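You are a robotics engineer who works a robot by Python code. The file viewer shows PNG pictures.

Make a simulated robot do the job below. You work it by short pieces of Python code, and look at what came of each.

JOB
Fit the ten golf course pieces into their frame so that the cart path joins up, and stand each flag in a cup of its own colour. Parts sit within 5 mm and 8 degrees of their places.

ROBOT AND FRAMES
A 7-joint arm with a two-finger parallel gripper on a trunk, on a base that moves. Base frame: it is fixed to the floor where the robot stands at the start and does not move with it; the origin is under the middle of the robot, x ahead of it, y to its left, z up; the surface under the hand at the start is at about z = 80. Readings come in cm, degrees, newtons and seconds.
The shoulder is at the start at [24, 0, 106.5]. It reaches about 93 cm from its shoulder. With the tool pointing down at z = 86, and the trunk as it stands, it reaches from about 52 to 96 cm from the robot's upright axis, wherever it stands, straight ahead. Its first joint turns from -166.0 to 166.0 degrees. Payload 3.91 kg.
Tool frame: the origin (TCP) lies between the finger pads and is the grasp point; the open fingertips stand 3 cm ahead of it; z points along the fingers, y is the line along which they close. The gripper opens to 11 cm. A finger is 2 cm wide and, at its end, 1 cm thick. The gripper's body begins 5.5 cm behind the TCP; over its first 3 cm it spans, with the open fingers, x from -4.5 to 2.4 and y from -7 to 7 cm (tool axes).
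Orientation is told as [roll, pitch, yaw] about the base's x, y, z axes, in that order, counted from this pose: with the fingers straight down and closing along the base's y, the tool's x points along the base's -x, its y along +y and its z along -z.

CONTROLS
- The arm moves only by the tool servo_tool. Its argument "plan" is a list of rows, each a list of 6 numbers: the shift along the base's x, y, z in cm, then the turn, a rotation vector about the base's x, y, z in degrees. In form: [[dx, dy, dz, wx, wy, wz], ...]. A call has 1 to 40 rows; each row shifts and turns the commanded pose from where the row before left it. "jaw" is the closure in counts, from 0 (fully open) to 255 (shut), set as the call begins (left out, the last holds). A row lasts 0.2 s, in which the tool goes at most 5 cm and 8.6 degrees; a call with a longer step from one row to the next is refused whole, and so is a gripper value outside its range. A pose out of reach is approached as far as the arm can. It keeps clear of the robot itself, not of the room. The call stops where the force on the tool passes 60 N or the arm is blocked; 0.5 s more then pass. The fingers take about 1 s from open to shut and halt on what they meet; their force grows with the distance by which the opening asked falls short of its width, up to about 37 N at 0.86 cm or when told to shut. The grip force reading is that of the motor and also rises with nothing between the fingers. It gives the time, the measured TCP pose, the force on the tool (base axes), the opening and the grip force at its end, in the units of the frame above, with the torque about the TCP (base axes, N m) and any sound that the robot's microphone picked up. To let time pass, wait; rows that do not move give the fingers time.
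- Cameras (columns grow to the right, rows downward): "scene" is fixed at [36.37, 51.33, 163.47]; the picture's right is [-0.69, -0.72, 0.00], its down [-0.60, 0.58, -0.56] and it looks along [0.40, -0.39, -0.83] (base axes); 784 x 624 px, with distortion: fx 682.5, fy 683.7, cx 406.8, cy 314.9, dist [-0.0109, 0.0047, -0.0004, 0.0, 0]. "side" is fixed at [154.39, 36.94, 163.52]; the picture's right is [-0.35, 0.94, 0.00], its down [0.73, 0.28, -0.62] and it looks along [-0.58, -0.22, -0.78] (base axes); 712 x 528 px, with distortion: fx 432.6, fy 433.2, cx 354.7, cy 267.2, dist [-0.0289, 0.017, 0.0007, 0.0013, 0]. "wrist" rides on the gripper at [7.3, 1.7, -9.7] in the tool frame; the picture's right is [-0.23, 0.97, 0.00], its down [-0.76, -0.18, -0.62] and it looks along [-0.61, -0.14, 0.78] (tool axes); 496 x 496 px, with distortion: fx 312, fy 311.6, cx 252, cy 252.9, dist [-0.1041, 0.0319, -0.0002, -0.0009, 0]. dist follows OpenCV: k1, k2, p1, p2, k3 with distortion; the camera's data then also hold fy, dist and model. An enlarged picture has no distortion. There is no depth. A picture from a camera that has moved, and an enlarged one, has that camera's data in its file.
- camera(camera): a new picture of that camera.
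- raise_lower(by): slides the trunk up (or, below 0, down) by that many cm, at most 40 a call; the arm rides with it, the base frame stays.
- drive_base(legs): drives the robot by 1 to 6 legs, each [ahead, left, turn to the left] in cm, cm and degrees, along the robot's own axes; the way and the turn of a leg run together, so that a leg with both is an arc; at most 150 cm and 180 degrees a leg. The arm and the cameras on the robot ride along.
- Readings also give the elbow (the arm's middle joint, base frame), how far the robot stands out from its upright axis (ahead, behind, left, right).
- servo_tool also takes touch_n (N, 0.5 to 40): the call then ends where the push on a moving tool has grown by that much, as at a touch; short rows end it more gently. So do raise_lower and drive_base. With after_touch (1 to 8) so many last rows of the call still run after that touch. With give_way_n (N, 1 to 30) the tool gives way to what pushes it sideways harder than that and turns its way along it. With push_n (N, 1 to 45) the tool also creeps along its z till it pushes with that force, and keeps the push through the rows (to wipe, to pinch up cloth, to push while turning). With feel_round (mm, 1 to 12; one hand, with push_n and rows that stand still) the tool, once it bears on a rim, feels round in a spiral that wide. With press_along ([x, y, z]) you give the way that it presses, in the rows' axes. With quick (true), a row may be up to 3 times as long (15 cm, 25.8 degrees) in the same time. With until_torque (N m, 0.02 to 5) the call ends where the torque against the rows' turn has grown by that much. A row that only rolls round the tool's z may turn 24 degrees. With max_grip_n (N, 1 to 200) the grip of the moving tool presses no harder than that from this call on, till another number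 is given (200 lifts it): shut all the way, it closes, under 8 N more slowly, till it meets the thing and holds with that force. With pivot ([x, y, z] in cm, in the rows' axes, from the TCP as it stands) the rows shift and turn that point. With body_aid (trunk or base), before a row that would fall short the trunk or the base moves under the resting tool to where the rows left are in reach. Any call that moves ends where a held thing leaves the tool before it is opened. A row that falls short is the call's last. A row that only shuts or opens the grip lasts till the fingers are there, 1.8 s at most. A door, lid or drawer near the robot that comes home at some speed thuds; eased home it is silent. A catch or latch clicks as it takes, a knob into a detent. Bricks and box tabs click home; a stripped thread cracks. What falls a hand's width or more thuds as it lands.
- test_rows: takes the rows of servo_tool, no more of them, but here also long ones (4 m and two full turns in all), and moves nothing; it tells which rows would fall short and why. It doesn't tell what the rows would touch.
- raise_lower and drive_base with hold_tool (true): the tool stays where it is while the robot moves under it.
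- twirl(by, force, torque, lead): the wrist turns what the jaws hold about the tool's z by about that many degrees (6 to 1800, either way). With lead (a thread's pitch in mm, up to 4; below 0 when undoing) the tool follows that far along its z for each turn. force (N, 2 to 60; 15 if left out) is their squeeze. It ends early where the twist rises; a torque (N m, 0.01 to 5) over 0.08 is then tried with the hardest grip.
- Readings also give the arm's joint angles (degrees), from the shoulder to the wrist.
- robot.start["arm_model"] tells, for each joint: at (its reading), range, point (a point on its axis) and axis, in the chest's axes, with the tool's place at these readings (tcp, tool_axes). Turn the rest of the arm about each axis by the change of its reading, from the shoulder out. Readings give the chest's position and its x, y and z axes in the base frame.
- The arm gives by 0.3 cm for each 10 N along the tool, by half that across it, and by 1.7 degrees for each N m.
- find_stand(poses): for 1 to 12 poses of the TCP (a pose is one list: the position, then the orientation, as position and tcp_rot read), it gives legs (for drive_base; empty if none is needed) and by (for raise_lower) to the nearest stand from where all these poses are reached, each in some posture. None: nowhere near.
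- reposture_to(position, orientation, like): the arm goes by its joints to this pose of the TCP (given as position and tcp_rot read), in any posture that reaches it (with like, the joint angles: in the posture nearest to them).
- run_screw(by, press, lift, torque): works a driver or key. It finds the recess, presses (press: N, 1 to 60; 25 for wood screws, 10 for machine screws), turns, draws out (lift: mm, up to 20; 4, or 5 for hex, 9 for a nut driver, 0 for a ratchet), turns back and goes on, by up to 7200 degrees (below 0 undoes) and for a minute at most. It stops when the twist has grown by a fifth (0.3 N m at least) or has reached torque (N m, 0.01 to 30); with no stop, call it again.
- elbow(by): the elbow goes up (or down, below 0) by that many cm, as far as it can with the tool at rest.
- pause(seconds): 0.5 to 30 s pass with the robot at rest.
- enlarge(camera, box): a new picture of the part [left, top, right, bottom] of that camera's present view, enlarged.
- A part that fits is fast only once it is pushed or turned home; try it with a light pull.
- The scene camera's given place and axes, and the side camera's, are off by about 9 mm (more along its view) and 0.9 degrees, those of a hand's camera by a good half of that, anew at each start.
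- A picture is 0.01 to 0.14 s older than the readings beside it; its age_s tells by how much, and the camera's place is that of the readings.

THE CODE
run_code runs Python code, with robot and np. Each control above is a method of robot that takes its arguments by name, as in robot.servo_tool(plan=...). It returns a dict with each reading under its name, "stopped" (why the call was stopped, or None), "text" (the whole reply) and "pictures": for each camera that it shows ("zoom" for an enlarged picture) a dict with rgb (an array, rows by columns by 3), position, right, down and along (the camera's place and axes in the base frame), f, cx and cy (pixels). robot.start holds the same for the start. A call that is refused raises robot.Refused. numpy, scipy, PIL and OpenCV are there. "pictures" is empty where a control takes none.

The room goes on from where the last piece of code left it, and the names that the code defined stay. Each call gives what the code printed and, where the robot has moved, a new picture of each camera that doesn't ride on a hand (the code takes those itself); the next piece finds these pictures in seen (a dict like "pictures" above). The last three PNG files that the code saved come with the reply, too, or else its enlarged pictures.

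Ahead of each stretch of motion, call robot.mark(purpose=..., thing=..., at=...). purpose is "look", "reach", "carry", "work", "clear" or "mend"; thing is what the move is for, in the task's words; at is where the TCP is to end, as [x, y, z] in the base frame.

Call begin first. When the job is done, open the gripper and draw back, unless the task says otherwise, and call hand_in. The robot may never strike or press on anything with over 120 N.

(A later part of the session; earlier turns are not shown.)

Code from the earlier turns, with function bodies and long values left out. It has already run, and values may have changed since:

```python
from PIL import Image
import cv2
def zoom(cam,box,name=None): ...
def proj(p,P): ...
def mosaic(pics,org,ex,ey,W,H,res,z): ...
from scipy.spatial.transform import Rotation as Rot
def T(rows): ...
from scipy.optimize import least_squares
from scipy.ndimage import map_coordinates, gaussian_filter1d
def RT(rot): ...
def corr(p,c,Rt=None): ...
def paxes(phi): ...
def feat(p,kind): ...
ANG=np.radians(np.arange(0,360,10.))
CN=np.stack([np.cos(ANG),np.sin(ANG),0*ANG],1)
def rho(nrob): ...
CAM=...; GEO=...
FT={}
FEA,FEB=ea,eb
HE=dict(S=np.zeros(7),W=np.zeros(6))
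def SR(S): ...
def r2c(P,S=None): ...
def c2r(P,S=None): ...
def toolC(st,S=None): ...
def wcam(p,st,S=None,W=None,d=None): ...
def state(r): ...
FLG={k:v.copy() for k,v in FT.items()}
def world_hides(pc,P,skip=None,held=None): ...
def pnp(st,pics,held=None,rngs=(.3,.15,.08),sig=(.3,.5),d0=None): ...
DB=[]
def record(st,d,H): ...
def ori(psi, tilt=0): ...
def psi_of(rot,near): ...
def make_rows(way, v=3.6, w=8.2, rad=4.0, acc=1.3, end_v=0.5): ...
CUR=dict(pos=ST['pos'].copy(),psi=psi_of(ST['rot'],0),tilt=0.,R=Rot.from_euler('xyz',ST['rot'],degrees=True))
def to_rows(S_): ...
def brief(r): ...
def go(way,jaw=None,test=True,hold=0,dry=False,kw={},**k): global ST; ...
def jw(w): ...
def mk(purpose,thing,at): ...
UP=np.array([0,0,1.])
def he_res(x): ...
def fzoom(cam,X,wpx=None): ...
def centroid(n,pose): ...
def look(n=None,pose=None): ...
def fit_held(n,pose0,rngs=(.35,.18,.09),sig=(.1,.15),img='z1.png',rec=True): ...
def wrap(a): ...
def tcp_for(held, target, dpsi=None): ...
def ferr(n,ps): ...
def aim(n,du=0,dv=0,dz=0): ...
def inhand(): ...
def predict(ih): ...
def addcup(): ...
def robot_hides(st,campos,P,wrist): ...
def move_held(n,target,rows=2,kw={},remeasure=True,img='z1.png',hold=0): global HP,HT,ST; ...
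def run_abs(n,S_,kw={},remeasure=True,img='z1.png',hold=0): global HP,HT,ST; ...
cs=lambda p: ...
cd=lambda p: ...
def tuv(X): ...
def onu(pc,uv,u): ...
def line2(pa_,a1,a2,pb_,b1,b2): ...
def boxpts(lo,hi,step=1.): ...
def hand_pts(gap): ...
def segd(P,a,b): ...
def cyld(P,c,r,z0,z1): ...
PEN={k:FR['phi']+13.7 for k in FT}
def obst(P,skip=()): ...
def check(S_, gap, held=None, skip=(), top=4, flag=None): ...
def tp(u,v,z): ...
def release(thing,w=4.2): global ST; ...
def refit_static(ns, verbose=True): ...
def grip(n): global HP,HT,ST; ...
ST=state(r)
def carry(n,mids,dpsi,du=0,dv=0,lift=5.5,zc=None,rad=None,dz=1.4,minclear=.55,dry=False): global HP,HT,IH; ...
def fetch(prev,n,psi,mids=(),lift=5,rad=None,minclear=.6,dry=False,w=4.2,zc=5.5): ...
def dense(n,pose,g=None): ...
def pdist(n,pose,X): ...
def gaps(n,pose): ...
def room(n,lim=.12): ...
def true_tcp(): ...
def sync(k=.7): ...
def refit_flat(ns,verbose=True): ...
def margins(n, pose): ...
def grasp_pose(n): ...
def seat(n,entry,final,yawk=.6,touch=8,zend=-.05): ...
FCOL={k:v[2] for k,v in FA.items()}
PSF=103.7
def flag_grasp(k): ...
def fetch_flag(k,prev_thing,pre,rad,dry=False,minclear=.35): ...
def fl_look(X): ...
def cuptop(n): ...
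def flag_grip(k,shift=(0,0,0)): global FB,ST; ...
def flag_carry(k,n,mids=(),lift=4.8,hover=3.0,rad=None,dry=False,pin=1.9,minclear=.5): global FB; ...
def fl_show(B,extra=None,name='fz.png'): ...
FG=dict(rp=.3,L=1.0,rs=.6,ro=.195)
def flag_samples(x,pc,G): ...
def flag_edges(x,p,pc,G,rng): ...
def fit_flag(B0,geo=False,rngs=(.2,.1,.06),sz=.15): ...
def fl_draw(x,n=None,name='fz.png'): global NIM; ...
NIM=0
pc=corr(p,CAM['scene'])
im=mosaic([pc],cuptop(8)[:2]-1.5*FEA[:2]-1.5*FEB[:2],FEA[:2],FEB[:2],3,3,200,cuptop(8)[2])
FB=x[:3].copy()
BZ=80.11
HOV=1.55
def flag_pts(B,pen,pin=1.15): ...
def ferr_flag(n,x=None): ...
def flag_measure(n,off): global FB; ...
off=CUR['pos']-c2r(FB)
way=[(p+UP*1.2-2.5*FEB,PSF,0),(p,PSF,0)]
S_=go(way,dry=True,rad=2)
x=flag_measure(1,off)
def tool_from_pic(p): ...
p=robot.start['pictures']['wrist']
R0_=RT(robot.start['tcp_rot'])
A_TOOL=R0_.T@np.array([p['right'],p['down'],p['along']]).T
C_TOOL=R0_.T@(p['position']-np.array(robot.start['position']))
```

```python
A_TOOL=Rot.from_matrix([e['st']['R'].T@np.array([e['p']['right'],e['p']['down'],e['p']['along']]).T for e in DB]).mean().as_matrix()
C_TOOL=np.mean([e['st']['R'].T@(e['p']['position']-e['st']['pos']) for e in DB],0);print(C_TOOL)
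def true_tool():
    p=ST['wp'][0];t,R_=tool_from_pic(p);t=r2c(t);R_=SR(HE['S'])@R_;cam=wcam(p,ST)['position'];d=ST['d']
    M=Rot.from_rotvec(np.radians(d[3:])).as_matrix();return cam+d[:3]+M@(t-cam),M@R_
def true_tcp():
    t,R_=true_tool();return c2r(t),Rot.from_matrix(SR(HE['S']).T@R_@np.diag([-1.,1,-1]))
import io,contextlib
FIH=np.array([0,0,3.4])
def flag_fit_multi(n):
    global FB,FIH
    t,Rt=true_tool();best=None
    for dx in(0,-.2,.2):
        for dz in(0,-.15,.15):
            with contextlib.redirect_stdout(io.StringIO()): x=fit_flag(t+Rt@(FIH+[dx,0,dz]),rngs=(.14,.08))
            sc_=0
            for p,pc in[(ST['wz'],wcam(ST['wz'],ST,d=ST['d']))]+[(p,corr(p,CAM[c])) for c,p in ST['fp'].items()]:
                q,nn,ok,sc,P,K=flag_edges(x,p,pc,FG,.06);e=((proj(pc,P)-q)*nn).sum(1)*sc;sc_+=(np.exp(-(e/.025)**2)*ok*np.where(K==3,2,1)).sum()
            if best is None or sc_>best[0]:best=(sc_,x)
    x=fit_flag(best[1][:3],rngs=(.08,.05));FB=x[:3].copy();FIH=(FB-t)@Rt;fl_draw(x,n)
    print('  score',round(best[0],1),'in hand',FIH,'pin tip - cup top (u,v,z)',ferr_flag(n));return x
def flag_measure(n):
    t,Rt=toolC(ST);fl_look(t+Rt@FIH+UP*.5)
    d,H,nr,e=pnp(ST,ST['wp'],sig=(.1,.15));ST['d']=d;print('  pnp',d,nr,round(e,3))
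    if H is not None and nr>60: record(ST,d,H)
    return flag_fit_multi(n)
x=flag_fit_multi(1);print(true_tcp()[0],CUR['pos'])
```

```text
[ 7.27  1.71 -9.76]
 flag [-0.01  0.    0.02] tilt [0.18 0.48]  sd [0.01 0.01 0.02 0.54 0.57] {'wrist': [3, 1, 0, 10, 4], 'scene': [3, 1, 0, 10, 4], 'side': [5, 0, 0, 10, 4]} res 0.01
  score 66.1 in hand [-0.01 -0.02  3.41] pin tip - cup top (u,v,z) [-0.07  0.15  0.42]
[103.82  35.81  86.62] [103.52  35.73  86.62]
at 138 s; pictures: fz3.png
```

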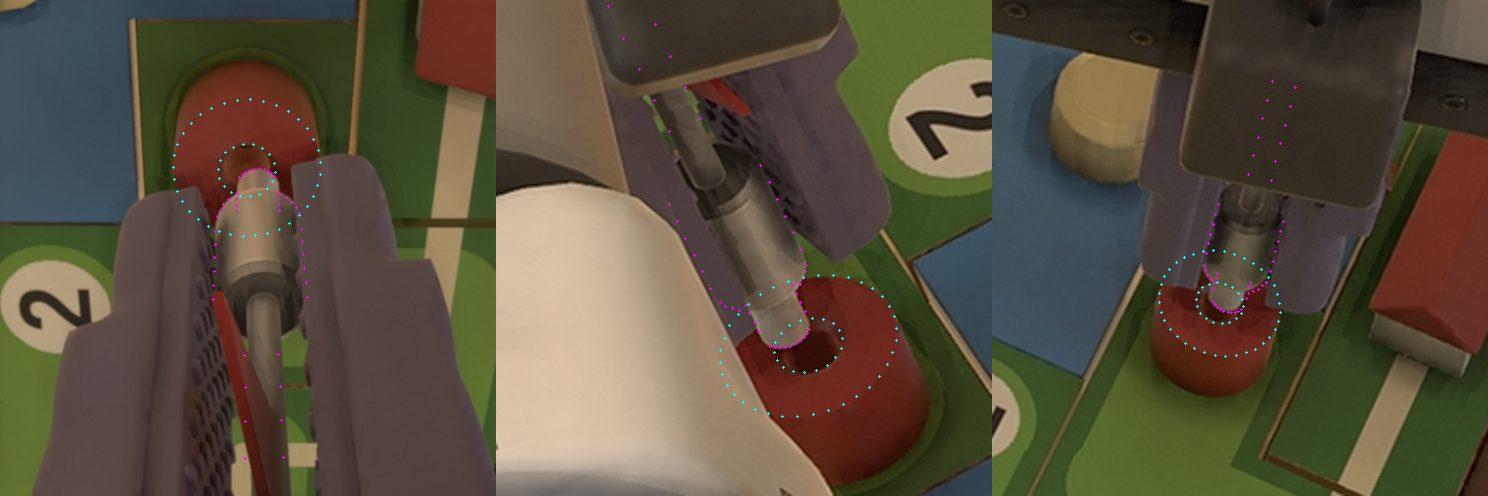

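```python
def flag_insert(n,zend=-1.08,touch=5):
    global ST
    e=ferr_flag(n);lat=-(e[0]*FEA+e[1]*FEB);s0=CUR['pos'].copy()
    zs=[min(e[2]-.05,.3),.12,-.15,-.5,-.85,zend] if e[2]>.2 else np.linspace(e[2],zend,5)[1:]
    S_=np.array([np.r_[s0+lat+UP*(z-e[2]),CUR['psi'],0] for z in zs])
    r=robot.servo_tool(plan=to_rows(S_),touch_n=touch);ST=state(r);brief(r)
    CUR.update(pos=S_[-1,:3].copy(),R=ori(CUR['psi']))
    if r['stopped']:CUR['pos']=ST['pos'].copy()
    t,Rt=toolC(ST);fl_look(t+Rt@FIH+UP*.5);d,H,nr,e=pnp(ST,ST['wp'],sig=(.1,.15));ST['d']=d
    t,Rt=true_tool();x=np.r_[t+Rt@FIH,0,0];ST['fx']=x;fl_draw(x,n);print('  pin tip (rigid in hand)',ferr_flag(n));return r
sync(.7)
r=flag_insert(1)
```

```text
sync [ 0.29  0.07 -0.01] [-0.09 -0.11 -0.01]
t 139.2 pos [103.58, 35.61, 85.14] rot [-0.1, 0.0, 6.1] F [0.2, 0.6, -0.4] gap 1.1 grip 15.2 q [72.3, 79.4, -108.5, 145.4, 68.8, -88.4, -28.8] elb [71.95, 52.73, 107.79] trunk 1.2   
    ["joints allow a turn about the tool's z of: [210.0, -150.0]"]
  pin tip (rigid in hand) [ 0.02 -0.09 -0.95]
at 139 s; pictures: scene, side, fz4.png
```

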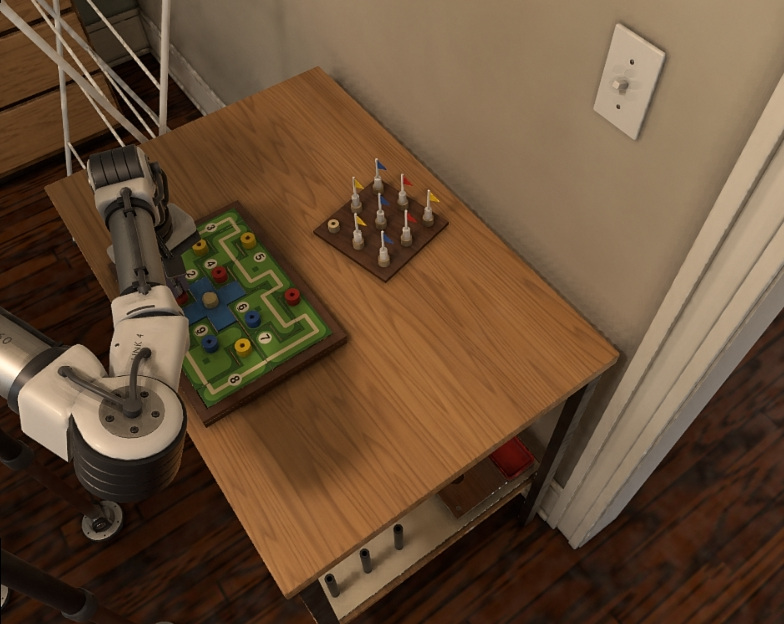

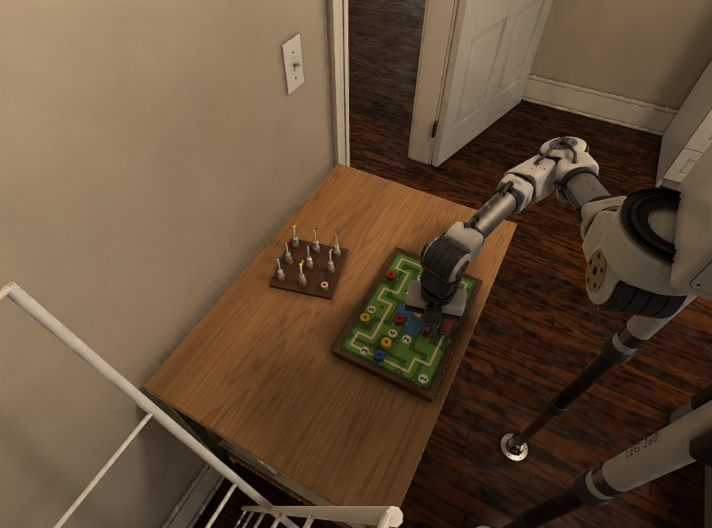

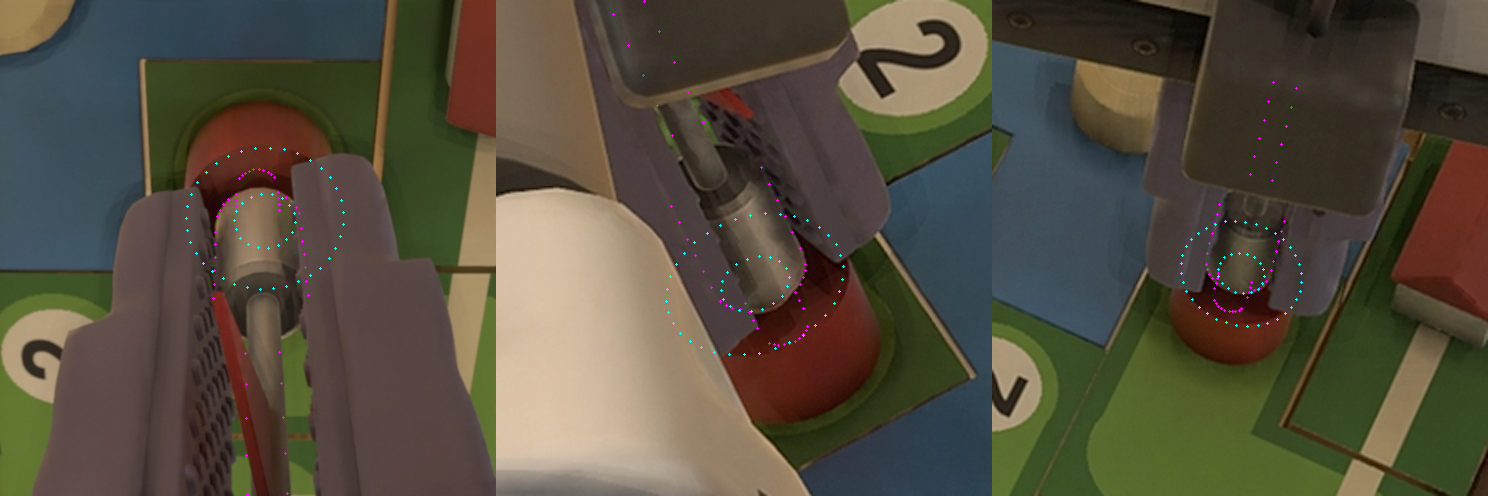

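```python
mk('work','red flag (press home in cup 1)',CUR['pos']-UP*.25)
r=robot.servo_tool(plan=[[0,0,-.12,0,0,0]]*2,touch_n=4);ST=state(r);brief(r);CUR['pos']=CUR['pos']-UP*.24
t,Rt=toolC(ST);fl_look(t+Rt@FIH+UP*.5);d,H,nr,e=pnp(ST,ST['wp'],sig=(.1,.15));ST['d']=d
t,Rt=true_tool();x=np.r_[t+Rt@FIH,0,0];ST['fx']=x;print(ferr_flag(1));sync(.7)
def stood(k,n):
    FLG['c',n]=cuptop(n)+UP*6.3;PEN['c',n]=PEN[k]
stood(('f',0),1)
s0=CUR['pos'].copy()
pre=[(s0-4.2*FEA+UP*.8,PSF,0),(tp(-6,-6,89.5),PSF,0),(tp(0,-16,91.3),PSF,0)]
fetch_flag(('f',1),'red flag',pre,rad=[1.2,4,4,1.3],dry=True)
```

```text
t 140.4 pos [103.59, 35.52, 85.0] rot [-0.1, 0.0, 6.1] F [0.4, 0.5, 0.2] gap 1.1 grip 15.2 q [72.4, 79.3, -108.9, 145.3, 68.5, -88.2, -28.9] elb [71.92, 52.35, 107.81] trunk 1.1 STOP stopped in row 2: the force on the tool changed by as much as was asked; the commanded pose now lies on the row's line, as far along as the tool got 
    ["joints allow a turn about the tool's z of: [210.0, -150.0]", "stopped in row 2: the force on the tool changed by as much as was asked; the commanded pose now lies on the row's line, as far along as the tool got"]
[ 0.03 -0.09 -1.16]
  sync [ 0.04 -0.07  0.15] [-0.02 -0.04  0.01]
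  clear [(('fing', 'house'), (0.0, 0)), (('fing', ('cup', 1)), (0.58, 0)), (('fing', ('flag', ('c', 1))), (0.73, 1)), (('fing', ('socket', ('f', 1))), (0.98, 14)), (('fing', ('flag', ('f', 1))), (1.04, 13))]
15 every row is in reach
at 140 s; pictures: scene, side, 695_zoom.png, 696_zoom.png, 697_zoom.png
```

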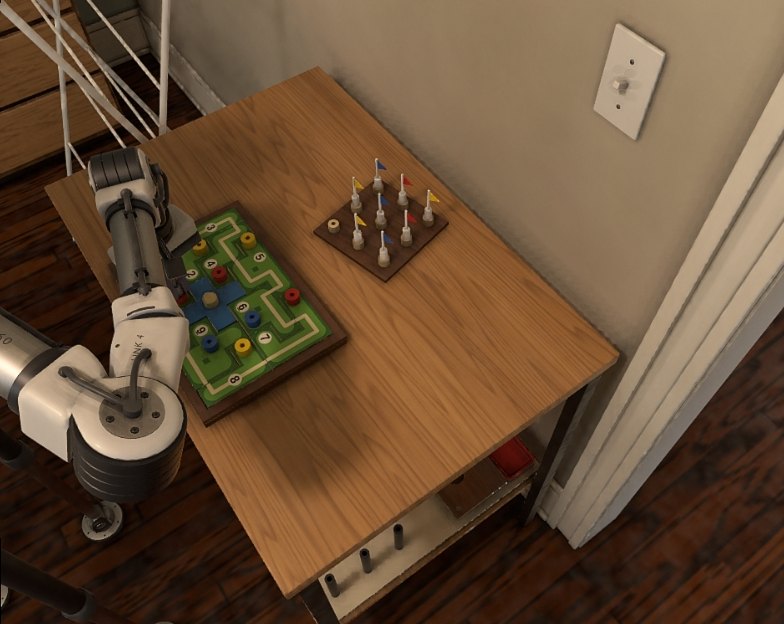

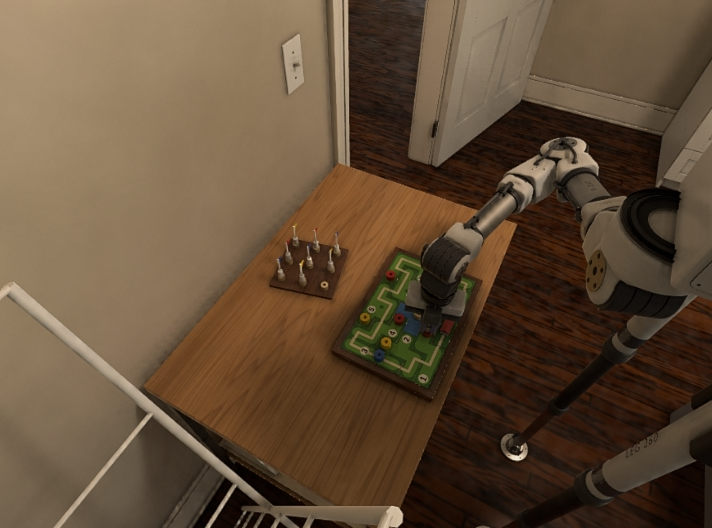

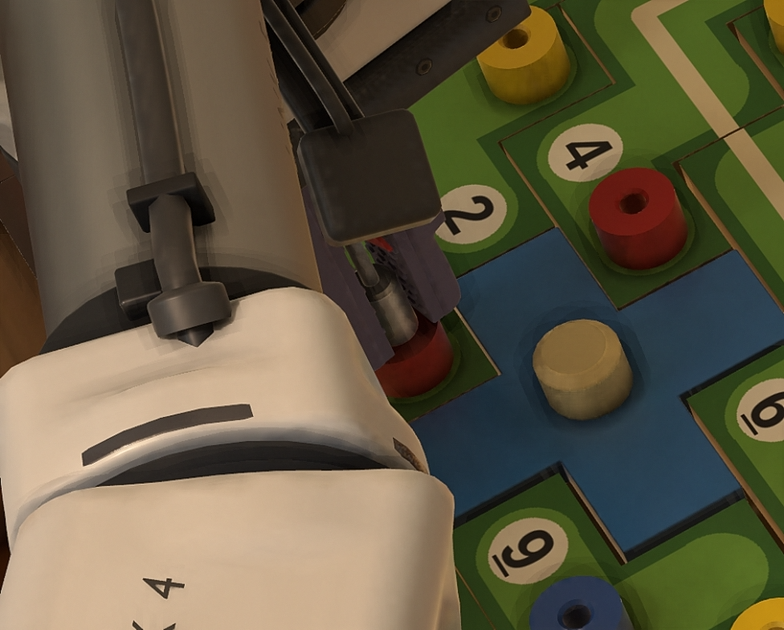

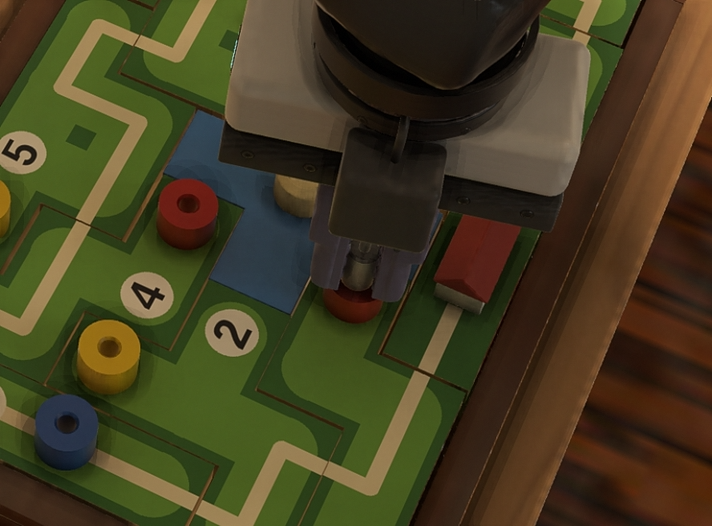

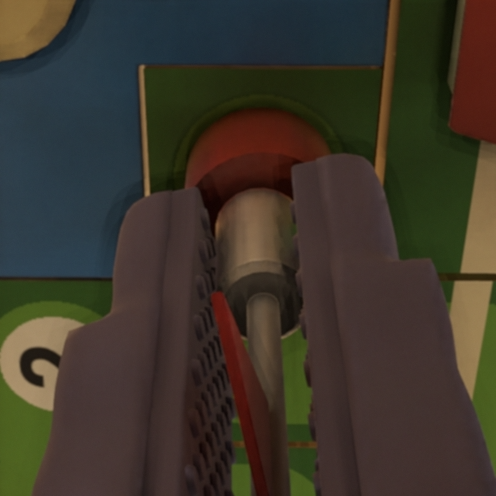

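```python
WF_=2.5
TX=-(0.972*FEA-0.237*FEB)   # minus tool x
pre=[(s0+2.0*TX+UP*.6,PSF,0),(s0-4.6*FEA+UP*1.0,PSF,0),(tp(-6.5,-6,89.5),PSF,0),(tp(0,-16,91.3),PSF,0)]
fetch_flag(('f',1),'red flag',pre,rad=[.8,1.2,4,4,1.3],dry=True)
```

```text
clear [(('fing', 'house'), (0.3, 0)), (('fing', ('cup', 1)), (0.46, 0)), (('fing', ('flag', ('c', 1))), (0.6, 0)), (('fing', ('flag', ('f', 1))), (0.64, 13)), (('fing', ('socket', ('f', 1))), (0.74, 14))]
15 every row is in reach
at 140 s; pictures: scene, side
```

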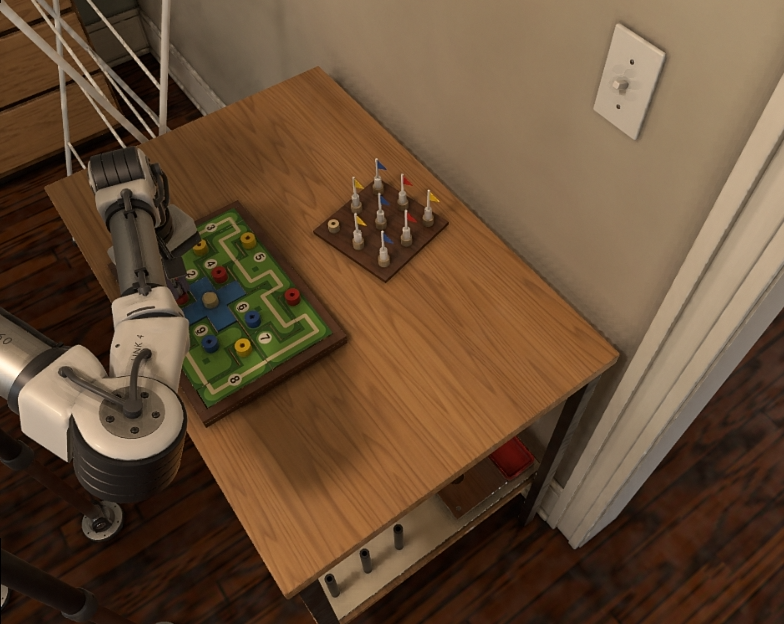

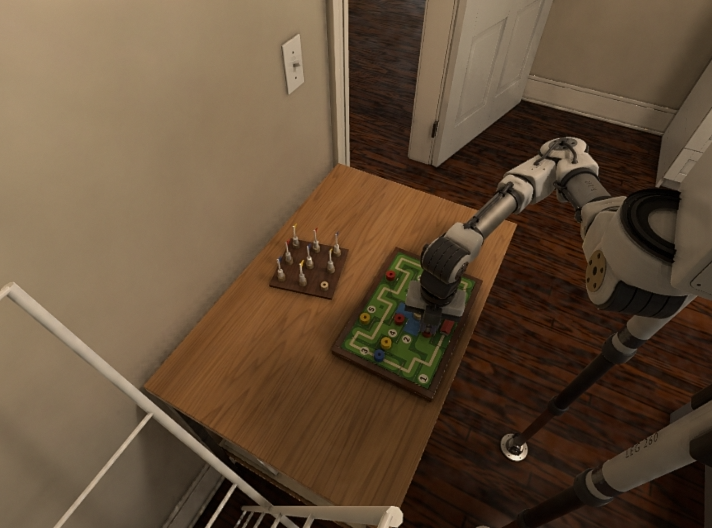

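```python
release('red flag',2.5)
mk('clear','red flag',s0-4.6*FEA+UP)
r=go([(s0+2.0*TX+UP*.6,PSF,0),(s0-4.6*FEA+UP*1.0,PSF,0)],rad=.8,v=1.6,end_v=1.2)
WF_=3.3
def reach_flag(k,pre,rad,jaw=None,minclear=.3):
    g=flag_grasp(k);way=list(pre)+[(np.r_[g[:2],91.3],PSF,0),(g,PSF,0)]
    S_=make_rows([(CUR['pos'],CUR['psi'],0)]+way,rad=rad);c=check(S_,WF_,top=5);assert c>minclear
    mk('reach','%s flag'%FCOL[k],g);r=go(way,rad=rad,jaw=jaw);assert not r['stopped']
def flag_offset(k):
    # where the flag's sleeve stands in the tool frame, from the wrist picture alone (sleeve silhouettes) and the two pose samples
    X=FLG[k];fl_look(X-UP*5);p=ST['wz'];t,R_=tool_from_pic(p);pc=corr(p,HE['W'],R_)
    est=r2c((t+ST['pos'])/2);B=np.r_[X[:2],BZ];x0=(B-est)@ST['R']
    F=feat(p,'B');ys=[]
    for z in(.5,.8,1.1):
        y=np.arange(-1.2,1.2,.01);P=t+np.stack([np.full_like(y,x0[0]),y,np.full_like(y,x0[2]-z)],1)@R_.T;q=proj(pc,P)
        pr=gaussian_filter1d(map_coordinates(F,[q[:,1],q[:,0]],order=1),2);g=np.gradient(pr)
        c=np.arange(70,170);sc=np.max([g[c-w]-g[c+w] for w in(57,59,61)],0);ys.append(y[c[sc.argmax()]])
    print('  flag in tool (readings)',x0,'wrist y',np.round(ys,2));ST['d']=np.zeros(6);fl_draw(np.r_[B,0,0])
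    return x0,float(np.median(ys))
reach_flag(('f',1),[(tp(-6.5,-6,89.5),PSF,0),(tp(0,-16,91.3),PSF,0)],[4,4,1.3],jaw=jw(WF_))
x0,yw=flag_offset(('f',1))
pz=zoom('side',[385,295,455,365]);Image.fromarray(pz['rgb']).save('c1.png')
```

```text
t 141.1 pos [103.59, 35.52, 85.0] rot [-0.1, 0.0, 6.1] F [1.1, 0.3, 0.3] gap 2.49 grip 0.0 q [72.4, 79.3, -108.9, 145.3, 68.5, -88.2, -28.9] elb [71.78, 52.35, 108.17] trunk 1.1   
    ['mean force: [0.01, 0.19, 0.05]', "joints allow a turn about the tool's z of: [210.0, -150.0]"]
t 142.3 pos [108.27, 35.12, 86.14] rot [0.0, 0.1, 6.1] F [0.4, 0.0, 0.7] gap 2.49 grip 0.1 q [62.8, 76.9, -105.7, 145.1, 69.7, -92.0, -20.3] elb [74.28, 47.08, 106.52] trunk 1.1   
    ["joints allow a turn about the tool's z of: [200.0, -160.0]"]
   err [0.04 0.14 0.15] [-0.01  0.1   0.13]
  clear [(('fing', ('socket', ('f', 1))), (0.98, 13)), (('fing', ('flag', ('f', 1))), (1.04, 12)), (('fing', ('flag', ('m', 1))), (1.86, 13)), (('fing', ('flag', ('c', 1))), (1.95, 1)), (('fing', ('socket', ('m', 1))), (2.03, 13))]
t 145.5 pos [93.86, 8.67, 83.51] rot [0.0, 0.1, 6.1] F [-1.0, 0.1, 0.3] gap 3.3 grip 0.1 q [51.2, 77.8, -95.1, 90.3, 77.7, -85.1, -63.7] elb [77.57, 40.92, 107.83] trunk 1.1   
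    ["joints allow a turn about the tool's z of: [250.0, -110.0]"]
   err [ 0.06  0.05 -0.05] [-0.01  0.1   0.13]
  flag in tool (readings) [ 0.02 -0.03  3.34] wrist y [-0.04 -0.04 -0.04]
at 146 s; pictures: scene, side, fz5.png, c1.png
```

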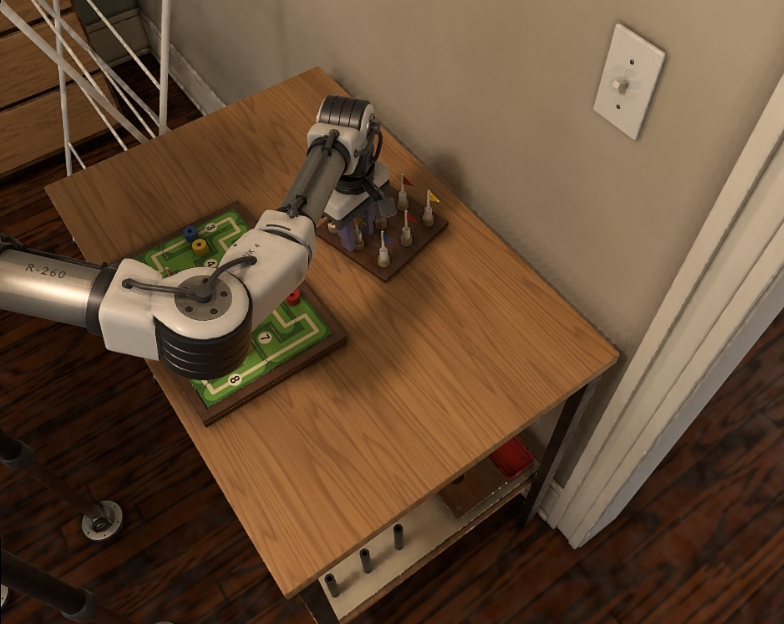

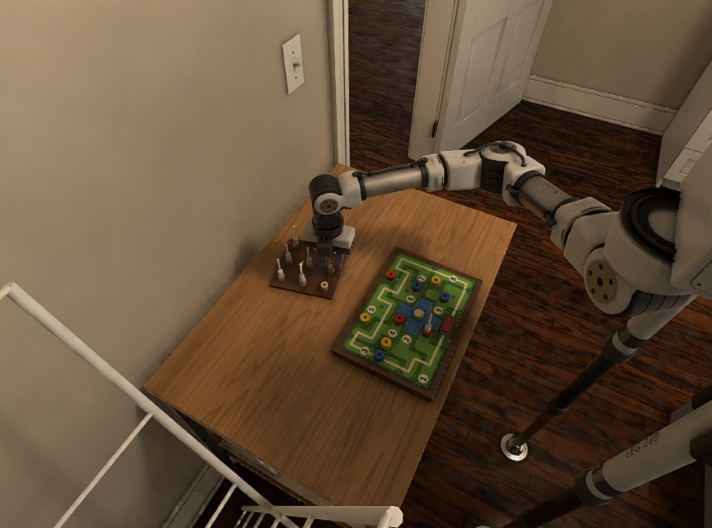

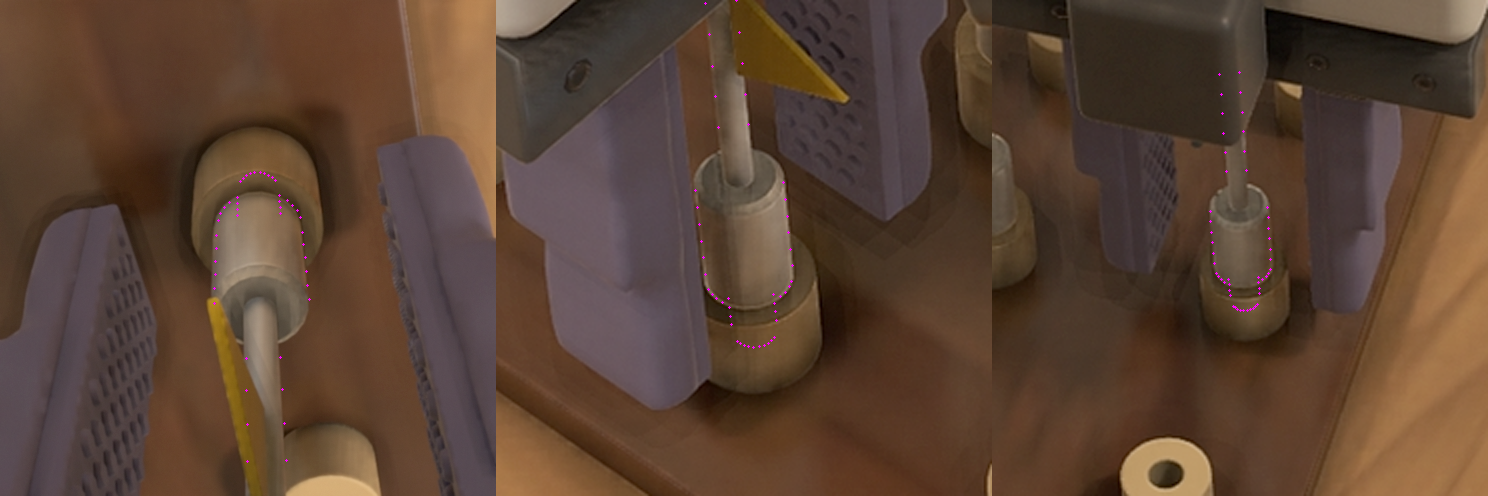

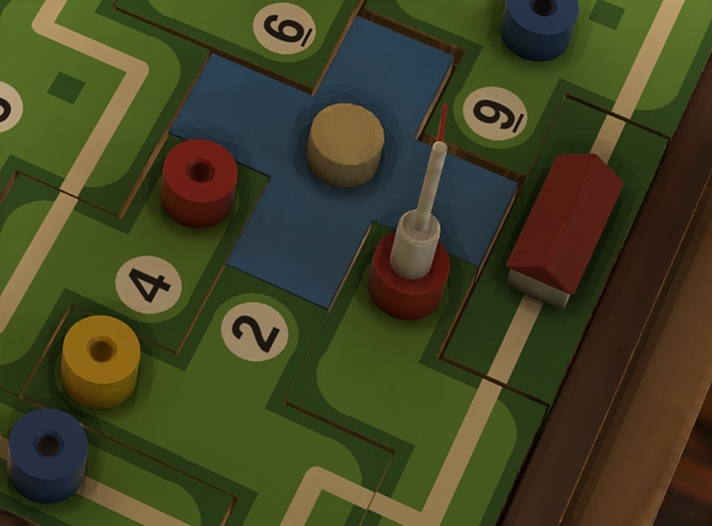

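```python
def flag_grip(k,x0,yw):
    global ST,FB,FIH
    t,R_=tool_from_pic(ST['wz']);CUR['pos']=.4*CUR['pos']+.3*(t+ST['pos'])
    sh=ST['R'][:,1]*(yw+.02) if abs(yw+.02)>.07 else np.zeros(3)
    r=robot.servo_tool(plan=[[float(x) for x in sh]+[0.]*3] if sh.any() else [[0.]*6],jaw=255,max_grip_n=15);ST=state(r);brief(r)
    for _ in range(3):
        if r['gripper_force']<12 or r['finger_gap']>1.5: r=robot.servo_tool(plan=[[0.]*6]*(3 if r['finger_gap']>1.5 else 1));ST=state(r);brief(r)
    assert .8<r['finger_gap']<1.5
    CUR['pos']=CUR['pos']+sh;FB=np.r_[FLG[k][:2],BZ];FIH=np.array([x0[0],-.02,x0[2]]);del FLG[k]
def flag_carry(k,n,mids=(),lift=4.0,rad=None,dry=False,minclear=.3,**kk):
    s0=CUR['pos'].copy();off=-(CUR['R'].as_matrix()@np.diag([-1.,1,-1]))@FIH;p=c2r(cuptop(n)+UP*HOV)+off;zc=s0[2]+lift
    last=tp(*mids[-1],zc) if mids else s0;dv=(p-last)*[1,1,0];dv/=np.linalg.norm(dv)
    way=[(s0+UP*lift,PSF,0)]+[(tp(u,v,zc),PSF,0) for u,v in mids]+[(np.r_[p[:2],zc]-dv*.8,PSF,0),(p,PSF,0)]
    rad=rad or [1.6]+[4]*len(mids)+[1.]
    S_=make_rows([(CUR['pos'],CUR['psi'],0)]+way,rad=rad,**kk)
    sv=FT.pop(k);c=check(S_,1.2,flag=flag_pts(FB,PEN[k]),top=5);FT[k]=sv
    t=T(to_rows(S_))['text'];print(len(S_),t,(S_[:3,:3]-s0).round(1).tolist())
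    if dry:return
    assert c>minclear and 'every row' in t
    mk('carry','%s flag'%FCOL[k],p-UP*HOV);r=go(way,rad=rad,test=False,**kk);assert not r['stopped']
    flag_measure(n);sync(.7)
flag_grip(('f',1),x0,yw)
flag_carry(('f',1),8,acc=1.0)
```

```text
t 147.3 pos [93.84, 8.68, 83.48] rot [0.0, 0.1, 6.1] F [0.4, 0.2, 0.3] gap 1.09 grip 15.9 q [51.2, 77.8, -95.1, 90.4, 77.7, -85.0, -63.8] elb [77.57, 40.92, 107.83] trunk 1.1   
    ['mean force: [0.08, 0.12, 0.03]', "joints allow a turn about the tool's z of: [250.0, -110.0]"]
  clear [(('flag', ('cup', 8)), (0.33, 12)), (('flag', ('cup', 7)), (1.3, 6)), (('flag', ('cup', 6)), (1.62, 9)), (('fing', ('cup', 8)), (1.88, 12)), (('fing', ('cup', 6)), (2.68, 12))]
13 every row is in reach [[0.0, 0.0, 0.7], [0.0, 0.0, 2.3], [-0.2, 1.4, 4.0]]
t 150.4 pos [89.57, 33.99, 86.64] rot [-0.1, 0.1, 6.1] F [-0.6, -0.4, 0.0] gap 1.09 grip 15.9 q [92.1, 81.3, -102.7, 136.4, 74.8, -87.6, -58.4] elb [70.33, 64.77, 109.46] trunk 1.1   
    ["joints allow a turn about the tool's z of: [240.0, -110.0]"]
   err [-0.08 -0.08  0.11] [-0.11  0.09  0.13]
  pnp [-0.03  0.1   0.01 -0.01  0.05  0.01] 357 0.009
 flag [ 0.  0. -0.] tilt [-0.02  0.14]  sd [0.01 0.01 0.01 0.56 0.54] {'wrist': [2, 1, 0, 10, 4], 'scene': [2, 0, 0, 5, 2], 'side': [7, 0, 0, 10, 2]} res 0.008
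  score 74.1 in hand [-0.06 -0.01  3.33] pin tip - cup top (u,v,z) [-0.05  0.04  0.47]
  sync [-0.02  0.02  0.07] [-0.03 -0.01  0.04]
at 150 s; pictures: scene, side, fz6.png
```

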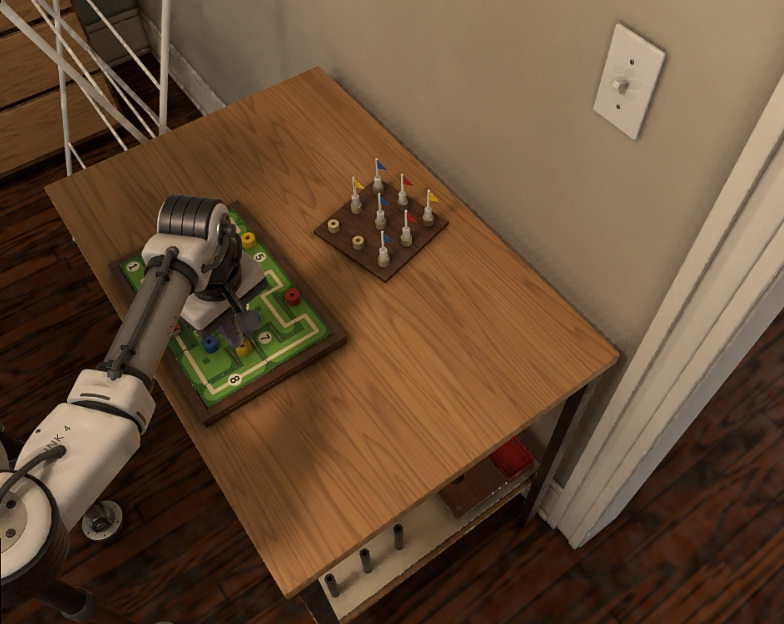

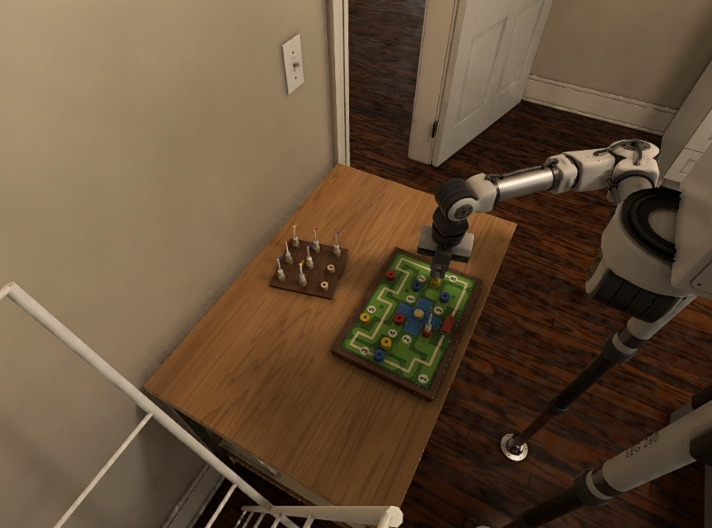

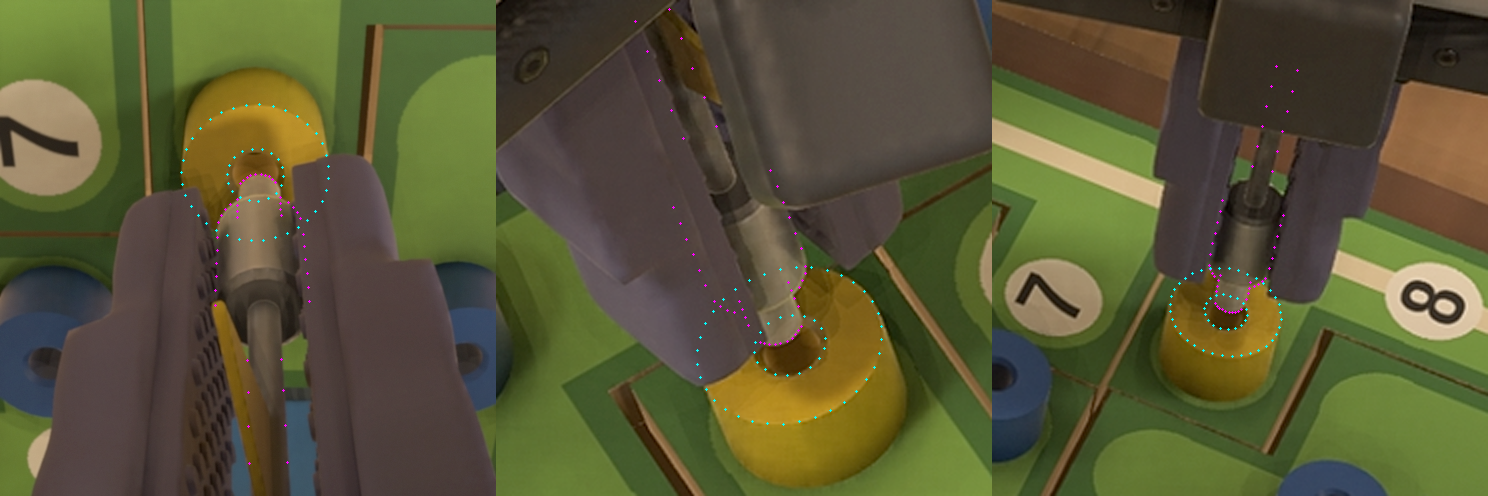

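```python
def flag_insert(n,zend=-1.27,touch=4):
    global ST
    e=ferr_flag(n);lat=-(e[0]*FEA+e[1]*FEB);s0=CUR['pos'].copy()
    zs=[min(e[2]-.05,.3),.08,-.25,-.62,-.95,-1.13,zend] if e[2]>.2 else np.linspace(e[2],zend,6)[1:]
    S_=np.array([np.r_[s0+lat+UP*(z-e[2]),CUR['psi'],0] for z in zs])
    r=robot.servo_tool(plan=to_rows(S_),touch_n=touch);ST=state(r);brief(r)
    CUR.update(pos=S_[-1,:3].copy(),R=ori(CUR['psi']))
    t,Rt=toolC(ST);fl_look(t+Rt@FIH+UP*.5);d,H,nr,e=pnp(ST,ST['wp'],sig=(.1,.15));ST['d']=d
    t,Rt=true_tool();x=np.r_[t+Rt@FIH,0,0];ST['fx']=x;fl_draw(x,n);print('  pin tip (rigid in hand)',ferr_flag(n));sync(1. if r['stopped'] else .7);return r
r=flag_insert(8)
```

```text
t 152.6 pos [89.57, 34.08, 84.88] rot [0.0, 0.1, 6.1] F [-0.2, 0.0, 0.2] gap 1.09 grip 15.6 q [92.2, 80.3, -105.2, 135.5, 72.3, -86.5, -58.7] elb [70.59, 64.62, 108.53] trunk 1.0 STOP stopped in row 7: the force on the tool changed by as much as was asked; the commanded pose now lies on the row's line, as far along as the tool got 
    ["joints allow a turn about the tool's z of: [240.0, -120.0]", "stopped in row 7: the force on the tool changed by as much as was asked; the commanded pose now lies on the row's line, as far along as the tool got"]
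  pin tip (rigid in hand) [-0.01  0.03 -1.19]
  sync [0.   0.04 0.09] [-0.01 -0.04  0.03]
at 153 s; pictures: scene, side, fz7.png
```

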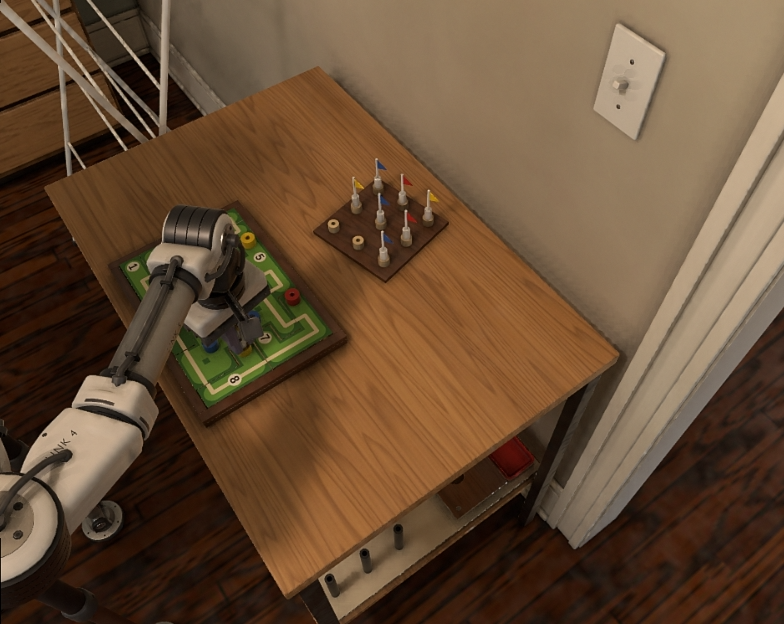

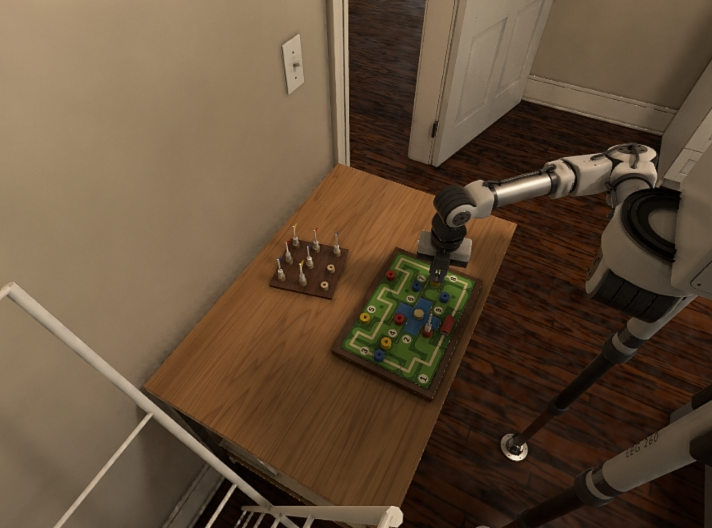

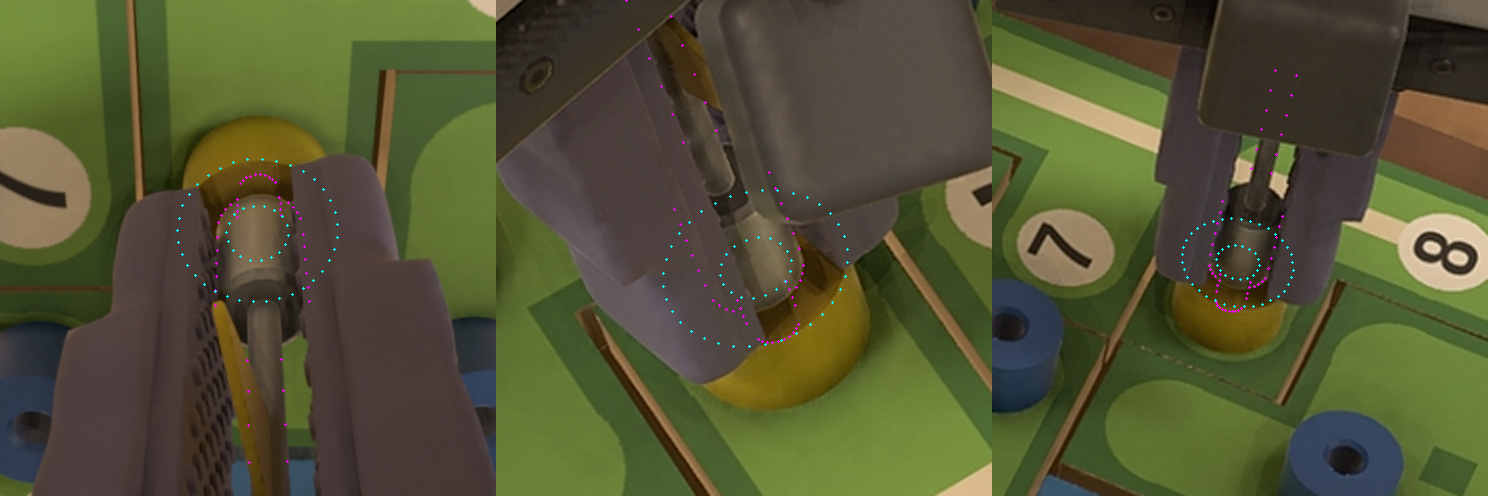

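```python
def next_flag(prevk,prevn,k,pre=None,rad=None):
    stood(prevk,prevn);s0=CUR['pos'].copy()
    pre=pre or [(np.r_[s0[:2],93.],PSF,0)];rad=rad or [1.3,1.3]
    g=flag_grasp(k);way=list(pre)+[(np.r_[g[:2],91.3],PSF,0),(g,PSF,0)]
    S_=make_rows([(CUR['pos'],CUR['psi'],0)]+way,rad=rad);c=check(S_,WF_,top=5);t=T(to_rows(S_))['text'];print(t)
    assert c>.3 and 'every row' in t
    release('%s flag'%FCOL[prevk],WF_)
    mk('reach','%s flag'%FCOL[k],g);r=go(way,rad=rad,test=False);assert not r['stopped']
    x0,yw=flag_offset(k);assert abs(yw)<.4 and abs(x0[0])<.4 and abs(yw-x0[1])<.3
    flag_grip(k,x0,yw)
next_flag(('f',1),8,('f',2))
flag_carry(('f',2),9,mids=[(4.6,-2)],acc=1.0)
```

```text
clear [(('fing', ('cup', 8)), (0.79, 0)), (('fing', ('socket', ('f', 2))), (0.98, 14)), (('fing', ('flag', ('c', 8))), (1.0, 0)), (('fing', ('flag', ('f', 2))), (1.04, 13)), (('fing', ('cup', 6)), (1.31, 0))]
every row is in reach
t 153.3 pos [89.57, 34.08, 84.88] rot [0.0, 0.1, 6.1] F [0.7, -0.2, 0.4] gap 3.26 grip 0.0 q [92.2, 80.3, -105.2, 135.5, 72.3, -86.5, -58.7] elb [70.59, 64.62, 108.53] trunk 1.0   
    ['mean force: [-0.16, 0.02, 0.05]', "joints allow a turn about the tool's z of: [240.0, -120.0]"]
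t 156.6 pos [88.11, 7.84, 83.67] rot [0.0, 0.1, 6.1] F [0.3, -0.1, -0.3] gap 3.26 grip 0.1 q [53.5, 79.2, -95.2, 84.8, 79.7, -84.0, -71.6] elb [76.68, 41.68, 108.54] trunk 1.0   
    ["joints allow a turn about the tool's z of: [250.0, -100.0]"]
   err [-0.22 -0.2   0.11] [-0.01  0.1   0.13]
  flag in tool (readings) [-0.23  0.13  3.52] wrist y [0.15 0.15 0.15]
t 157.8 pos [88.18, 8.04, 83.5] rot [-0.1, 0.1, 6.1] F [0.4, 0.2, 0.5] gap 1.67 grip 0.4 q [53.8, 79.1, -95.3, 85.5, 79.5, -83.9, -71.3] elb [76.44, 42.09, 108.3] trunk 1.0   
    ["joints allow a turn about the tool's z of: [250.0, -100.0]"]
t 158.8 pos [88.18, 8.04, 83.5] rot [-0.1, 0.1, 6.1] F [-0.8, 0.4, 1.1] gap 1.1 grip 14.1 q [53.8, 79.1, -95.3, 85.5, 79.5, -83.9, -71.3] elb [76.44, 42.09, 108.3] trunk 1.0   
    ['mean force: [-0.02, -0.16, 0.04]', "joints allow a turn about the tool's z of: [250.0, -100.0]"]
  clear [(('flag', ('cup', 9)), (0.41, 13)), (('flag', ('cup', 7)), (1.33, 7)), (('flag', ('cup', 6)), (1.38, 9)), (('fing', ('cup', 9)), (2.06, 13)), (('flag', ('flag', ('c', 8))), (2.15, 11))]
14 every row is in reach [[0.0, 0.0, 0.7], [0.0, 0.0, 2.4], [0.5, 1.5, 4.0]]
t 162.1 pos [93.33, 37.21, 86.64] rot [-0.1, 0.1, 6.1] F [0.1, 0.1, -0.5] gap 1.1 grip 14.2 q [92.8, 82.0, -105.4, 144.2, 72.8, -87.5, -51.2] elb [70.19, 65.18, 109.74] trunk 1.0   
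    ["joints allow a turn about the tool's z of: [230.0, -130.0]"]
   err [ 0.09  0.1  -0.07] [-0.11  0.09  0.13]
  pnp [-0.07  0.1  -0.01  0.04 -0.1   0.09] 378 0.01
 flag [-0.02  0.   -0.03] tilt [0.15 0.01]  sd [0.01 0.01 0.01 0.43 0.58] {'wrist': [2, 2, 0, 10, 5], 'scene': [0, 0, 0, 4, 0], 'side': [5, 0, 0, 10, 1]} res 0.008
  score 58.7 in hand [-0.11 -0.03  3.41] pin tip - cup top (u,v,z) [0.03 0.09 0.42]
  sync [ 0.09  0.11 -0.09] [ 0.02 -0.09  0.09]
at 162 s; pictures: scene, side, fz8.png, fz9.png
```

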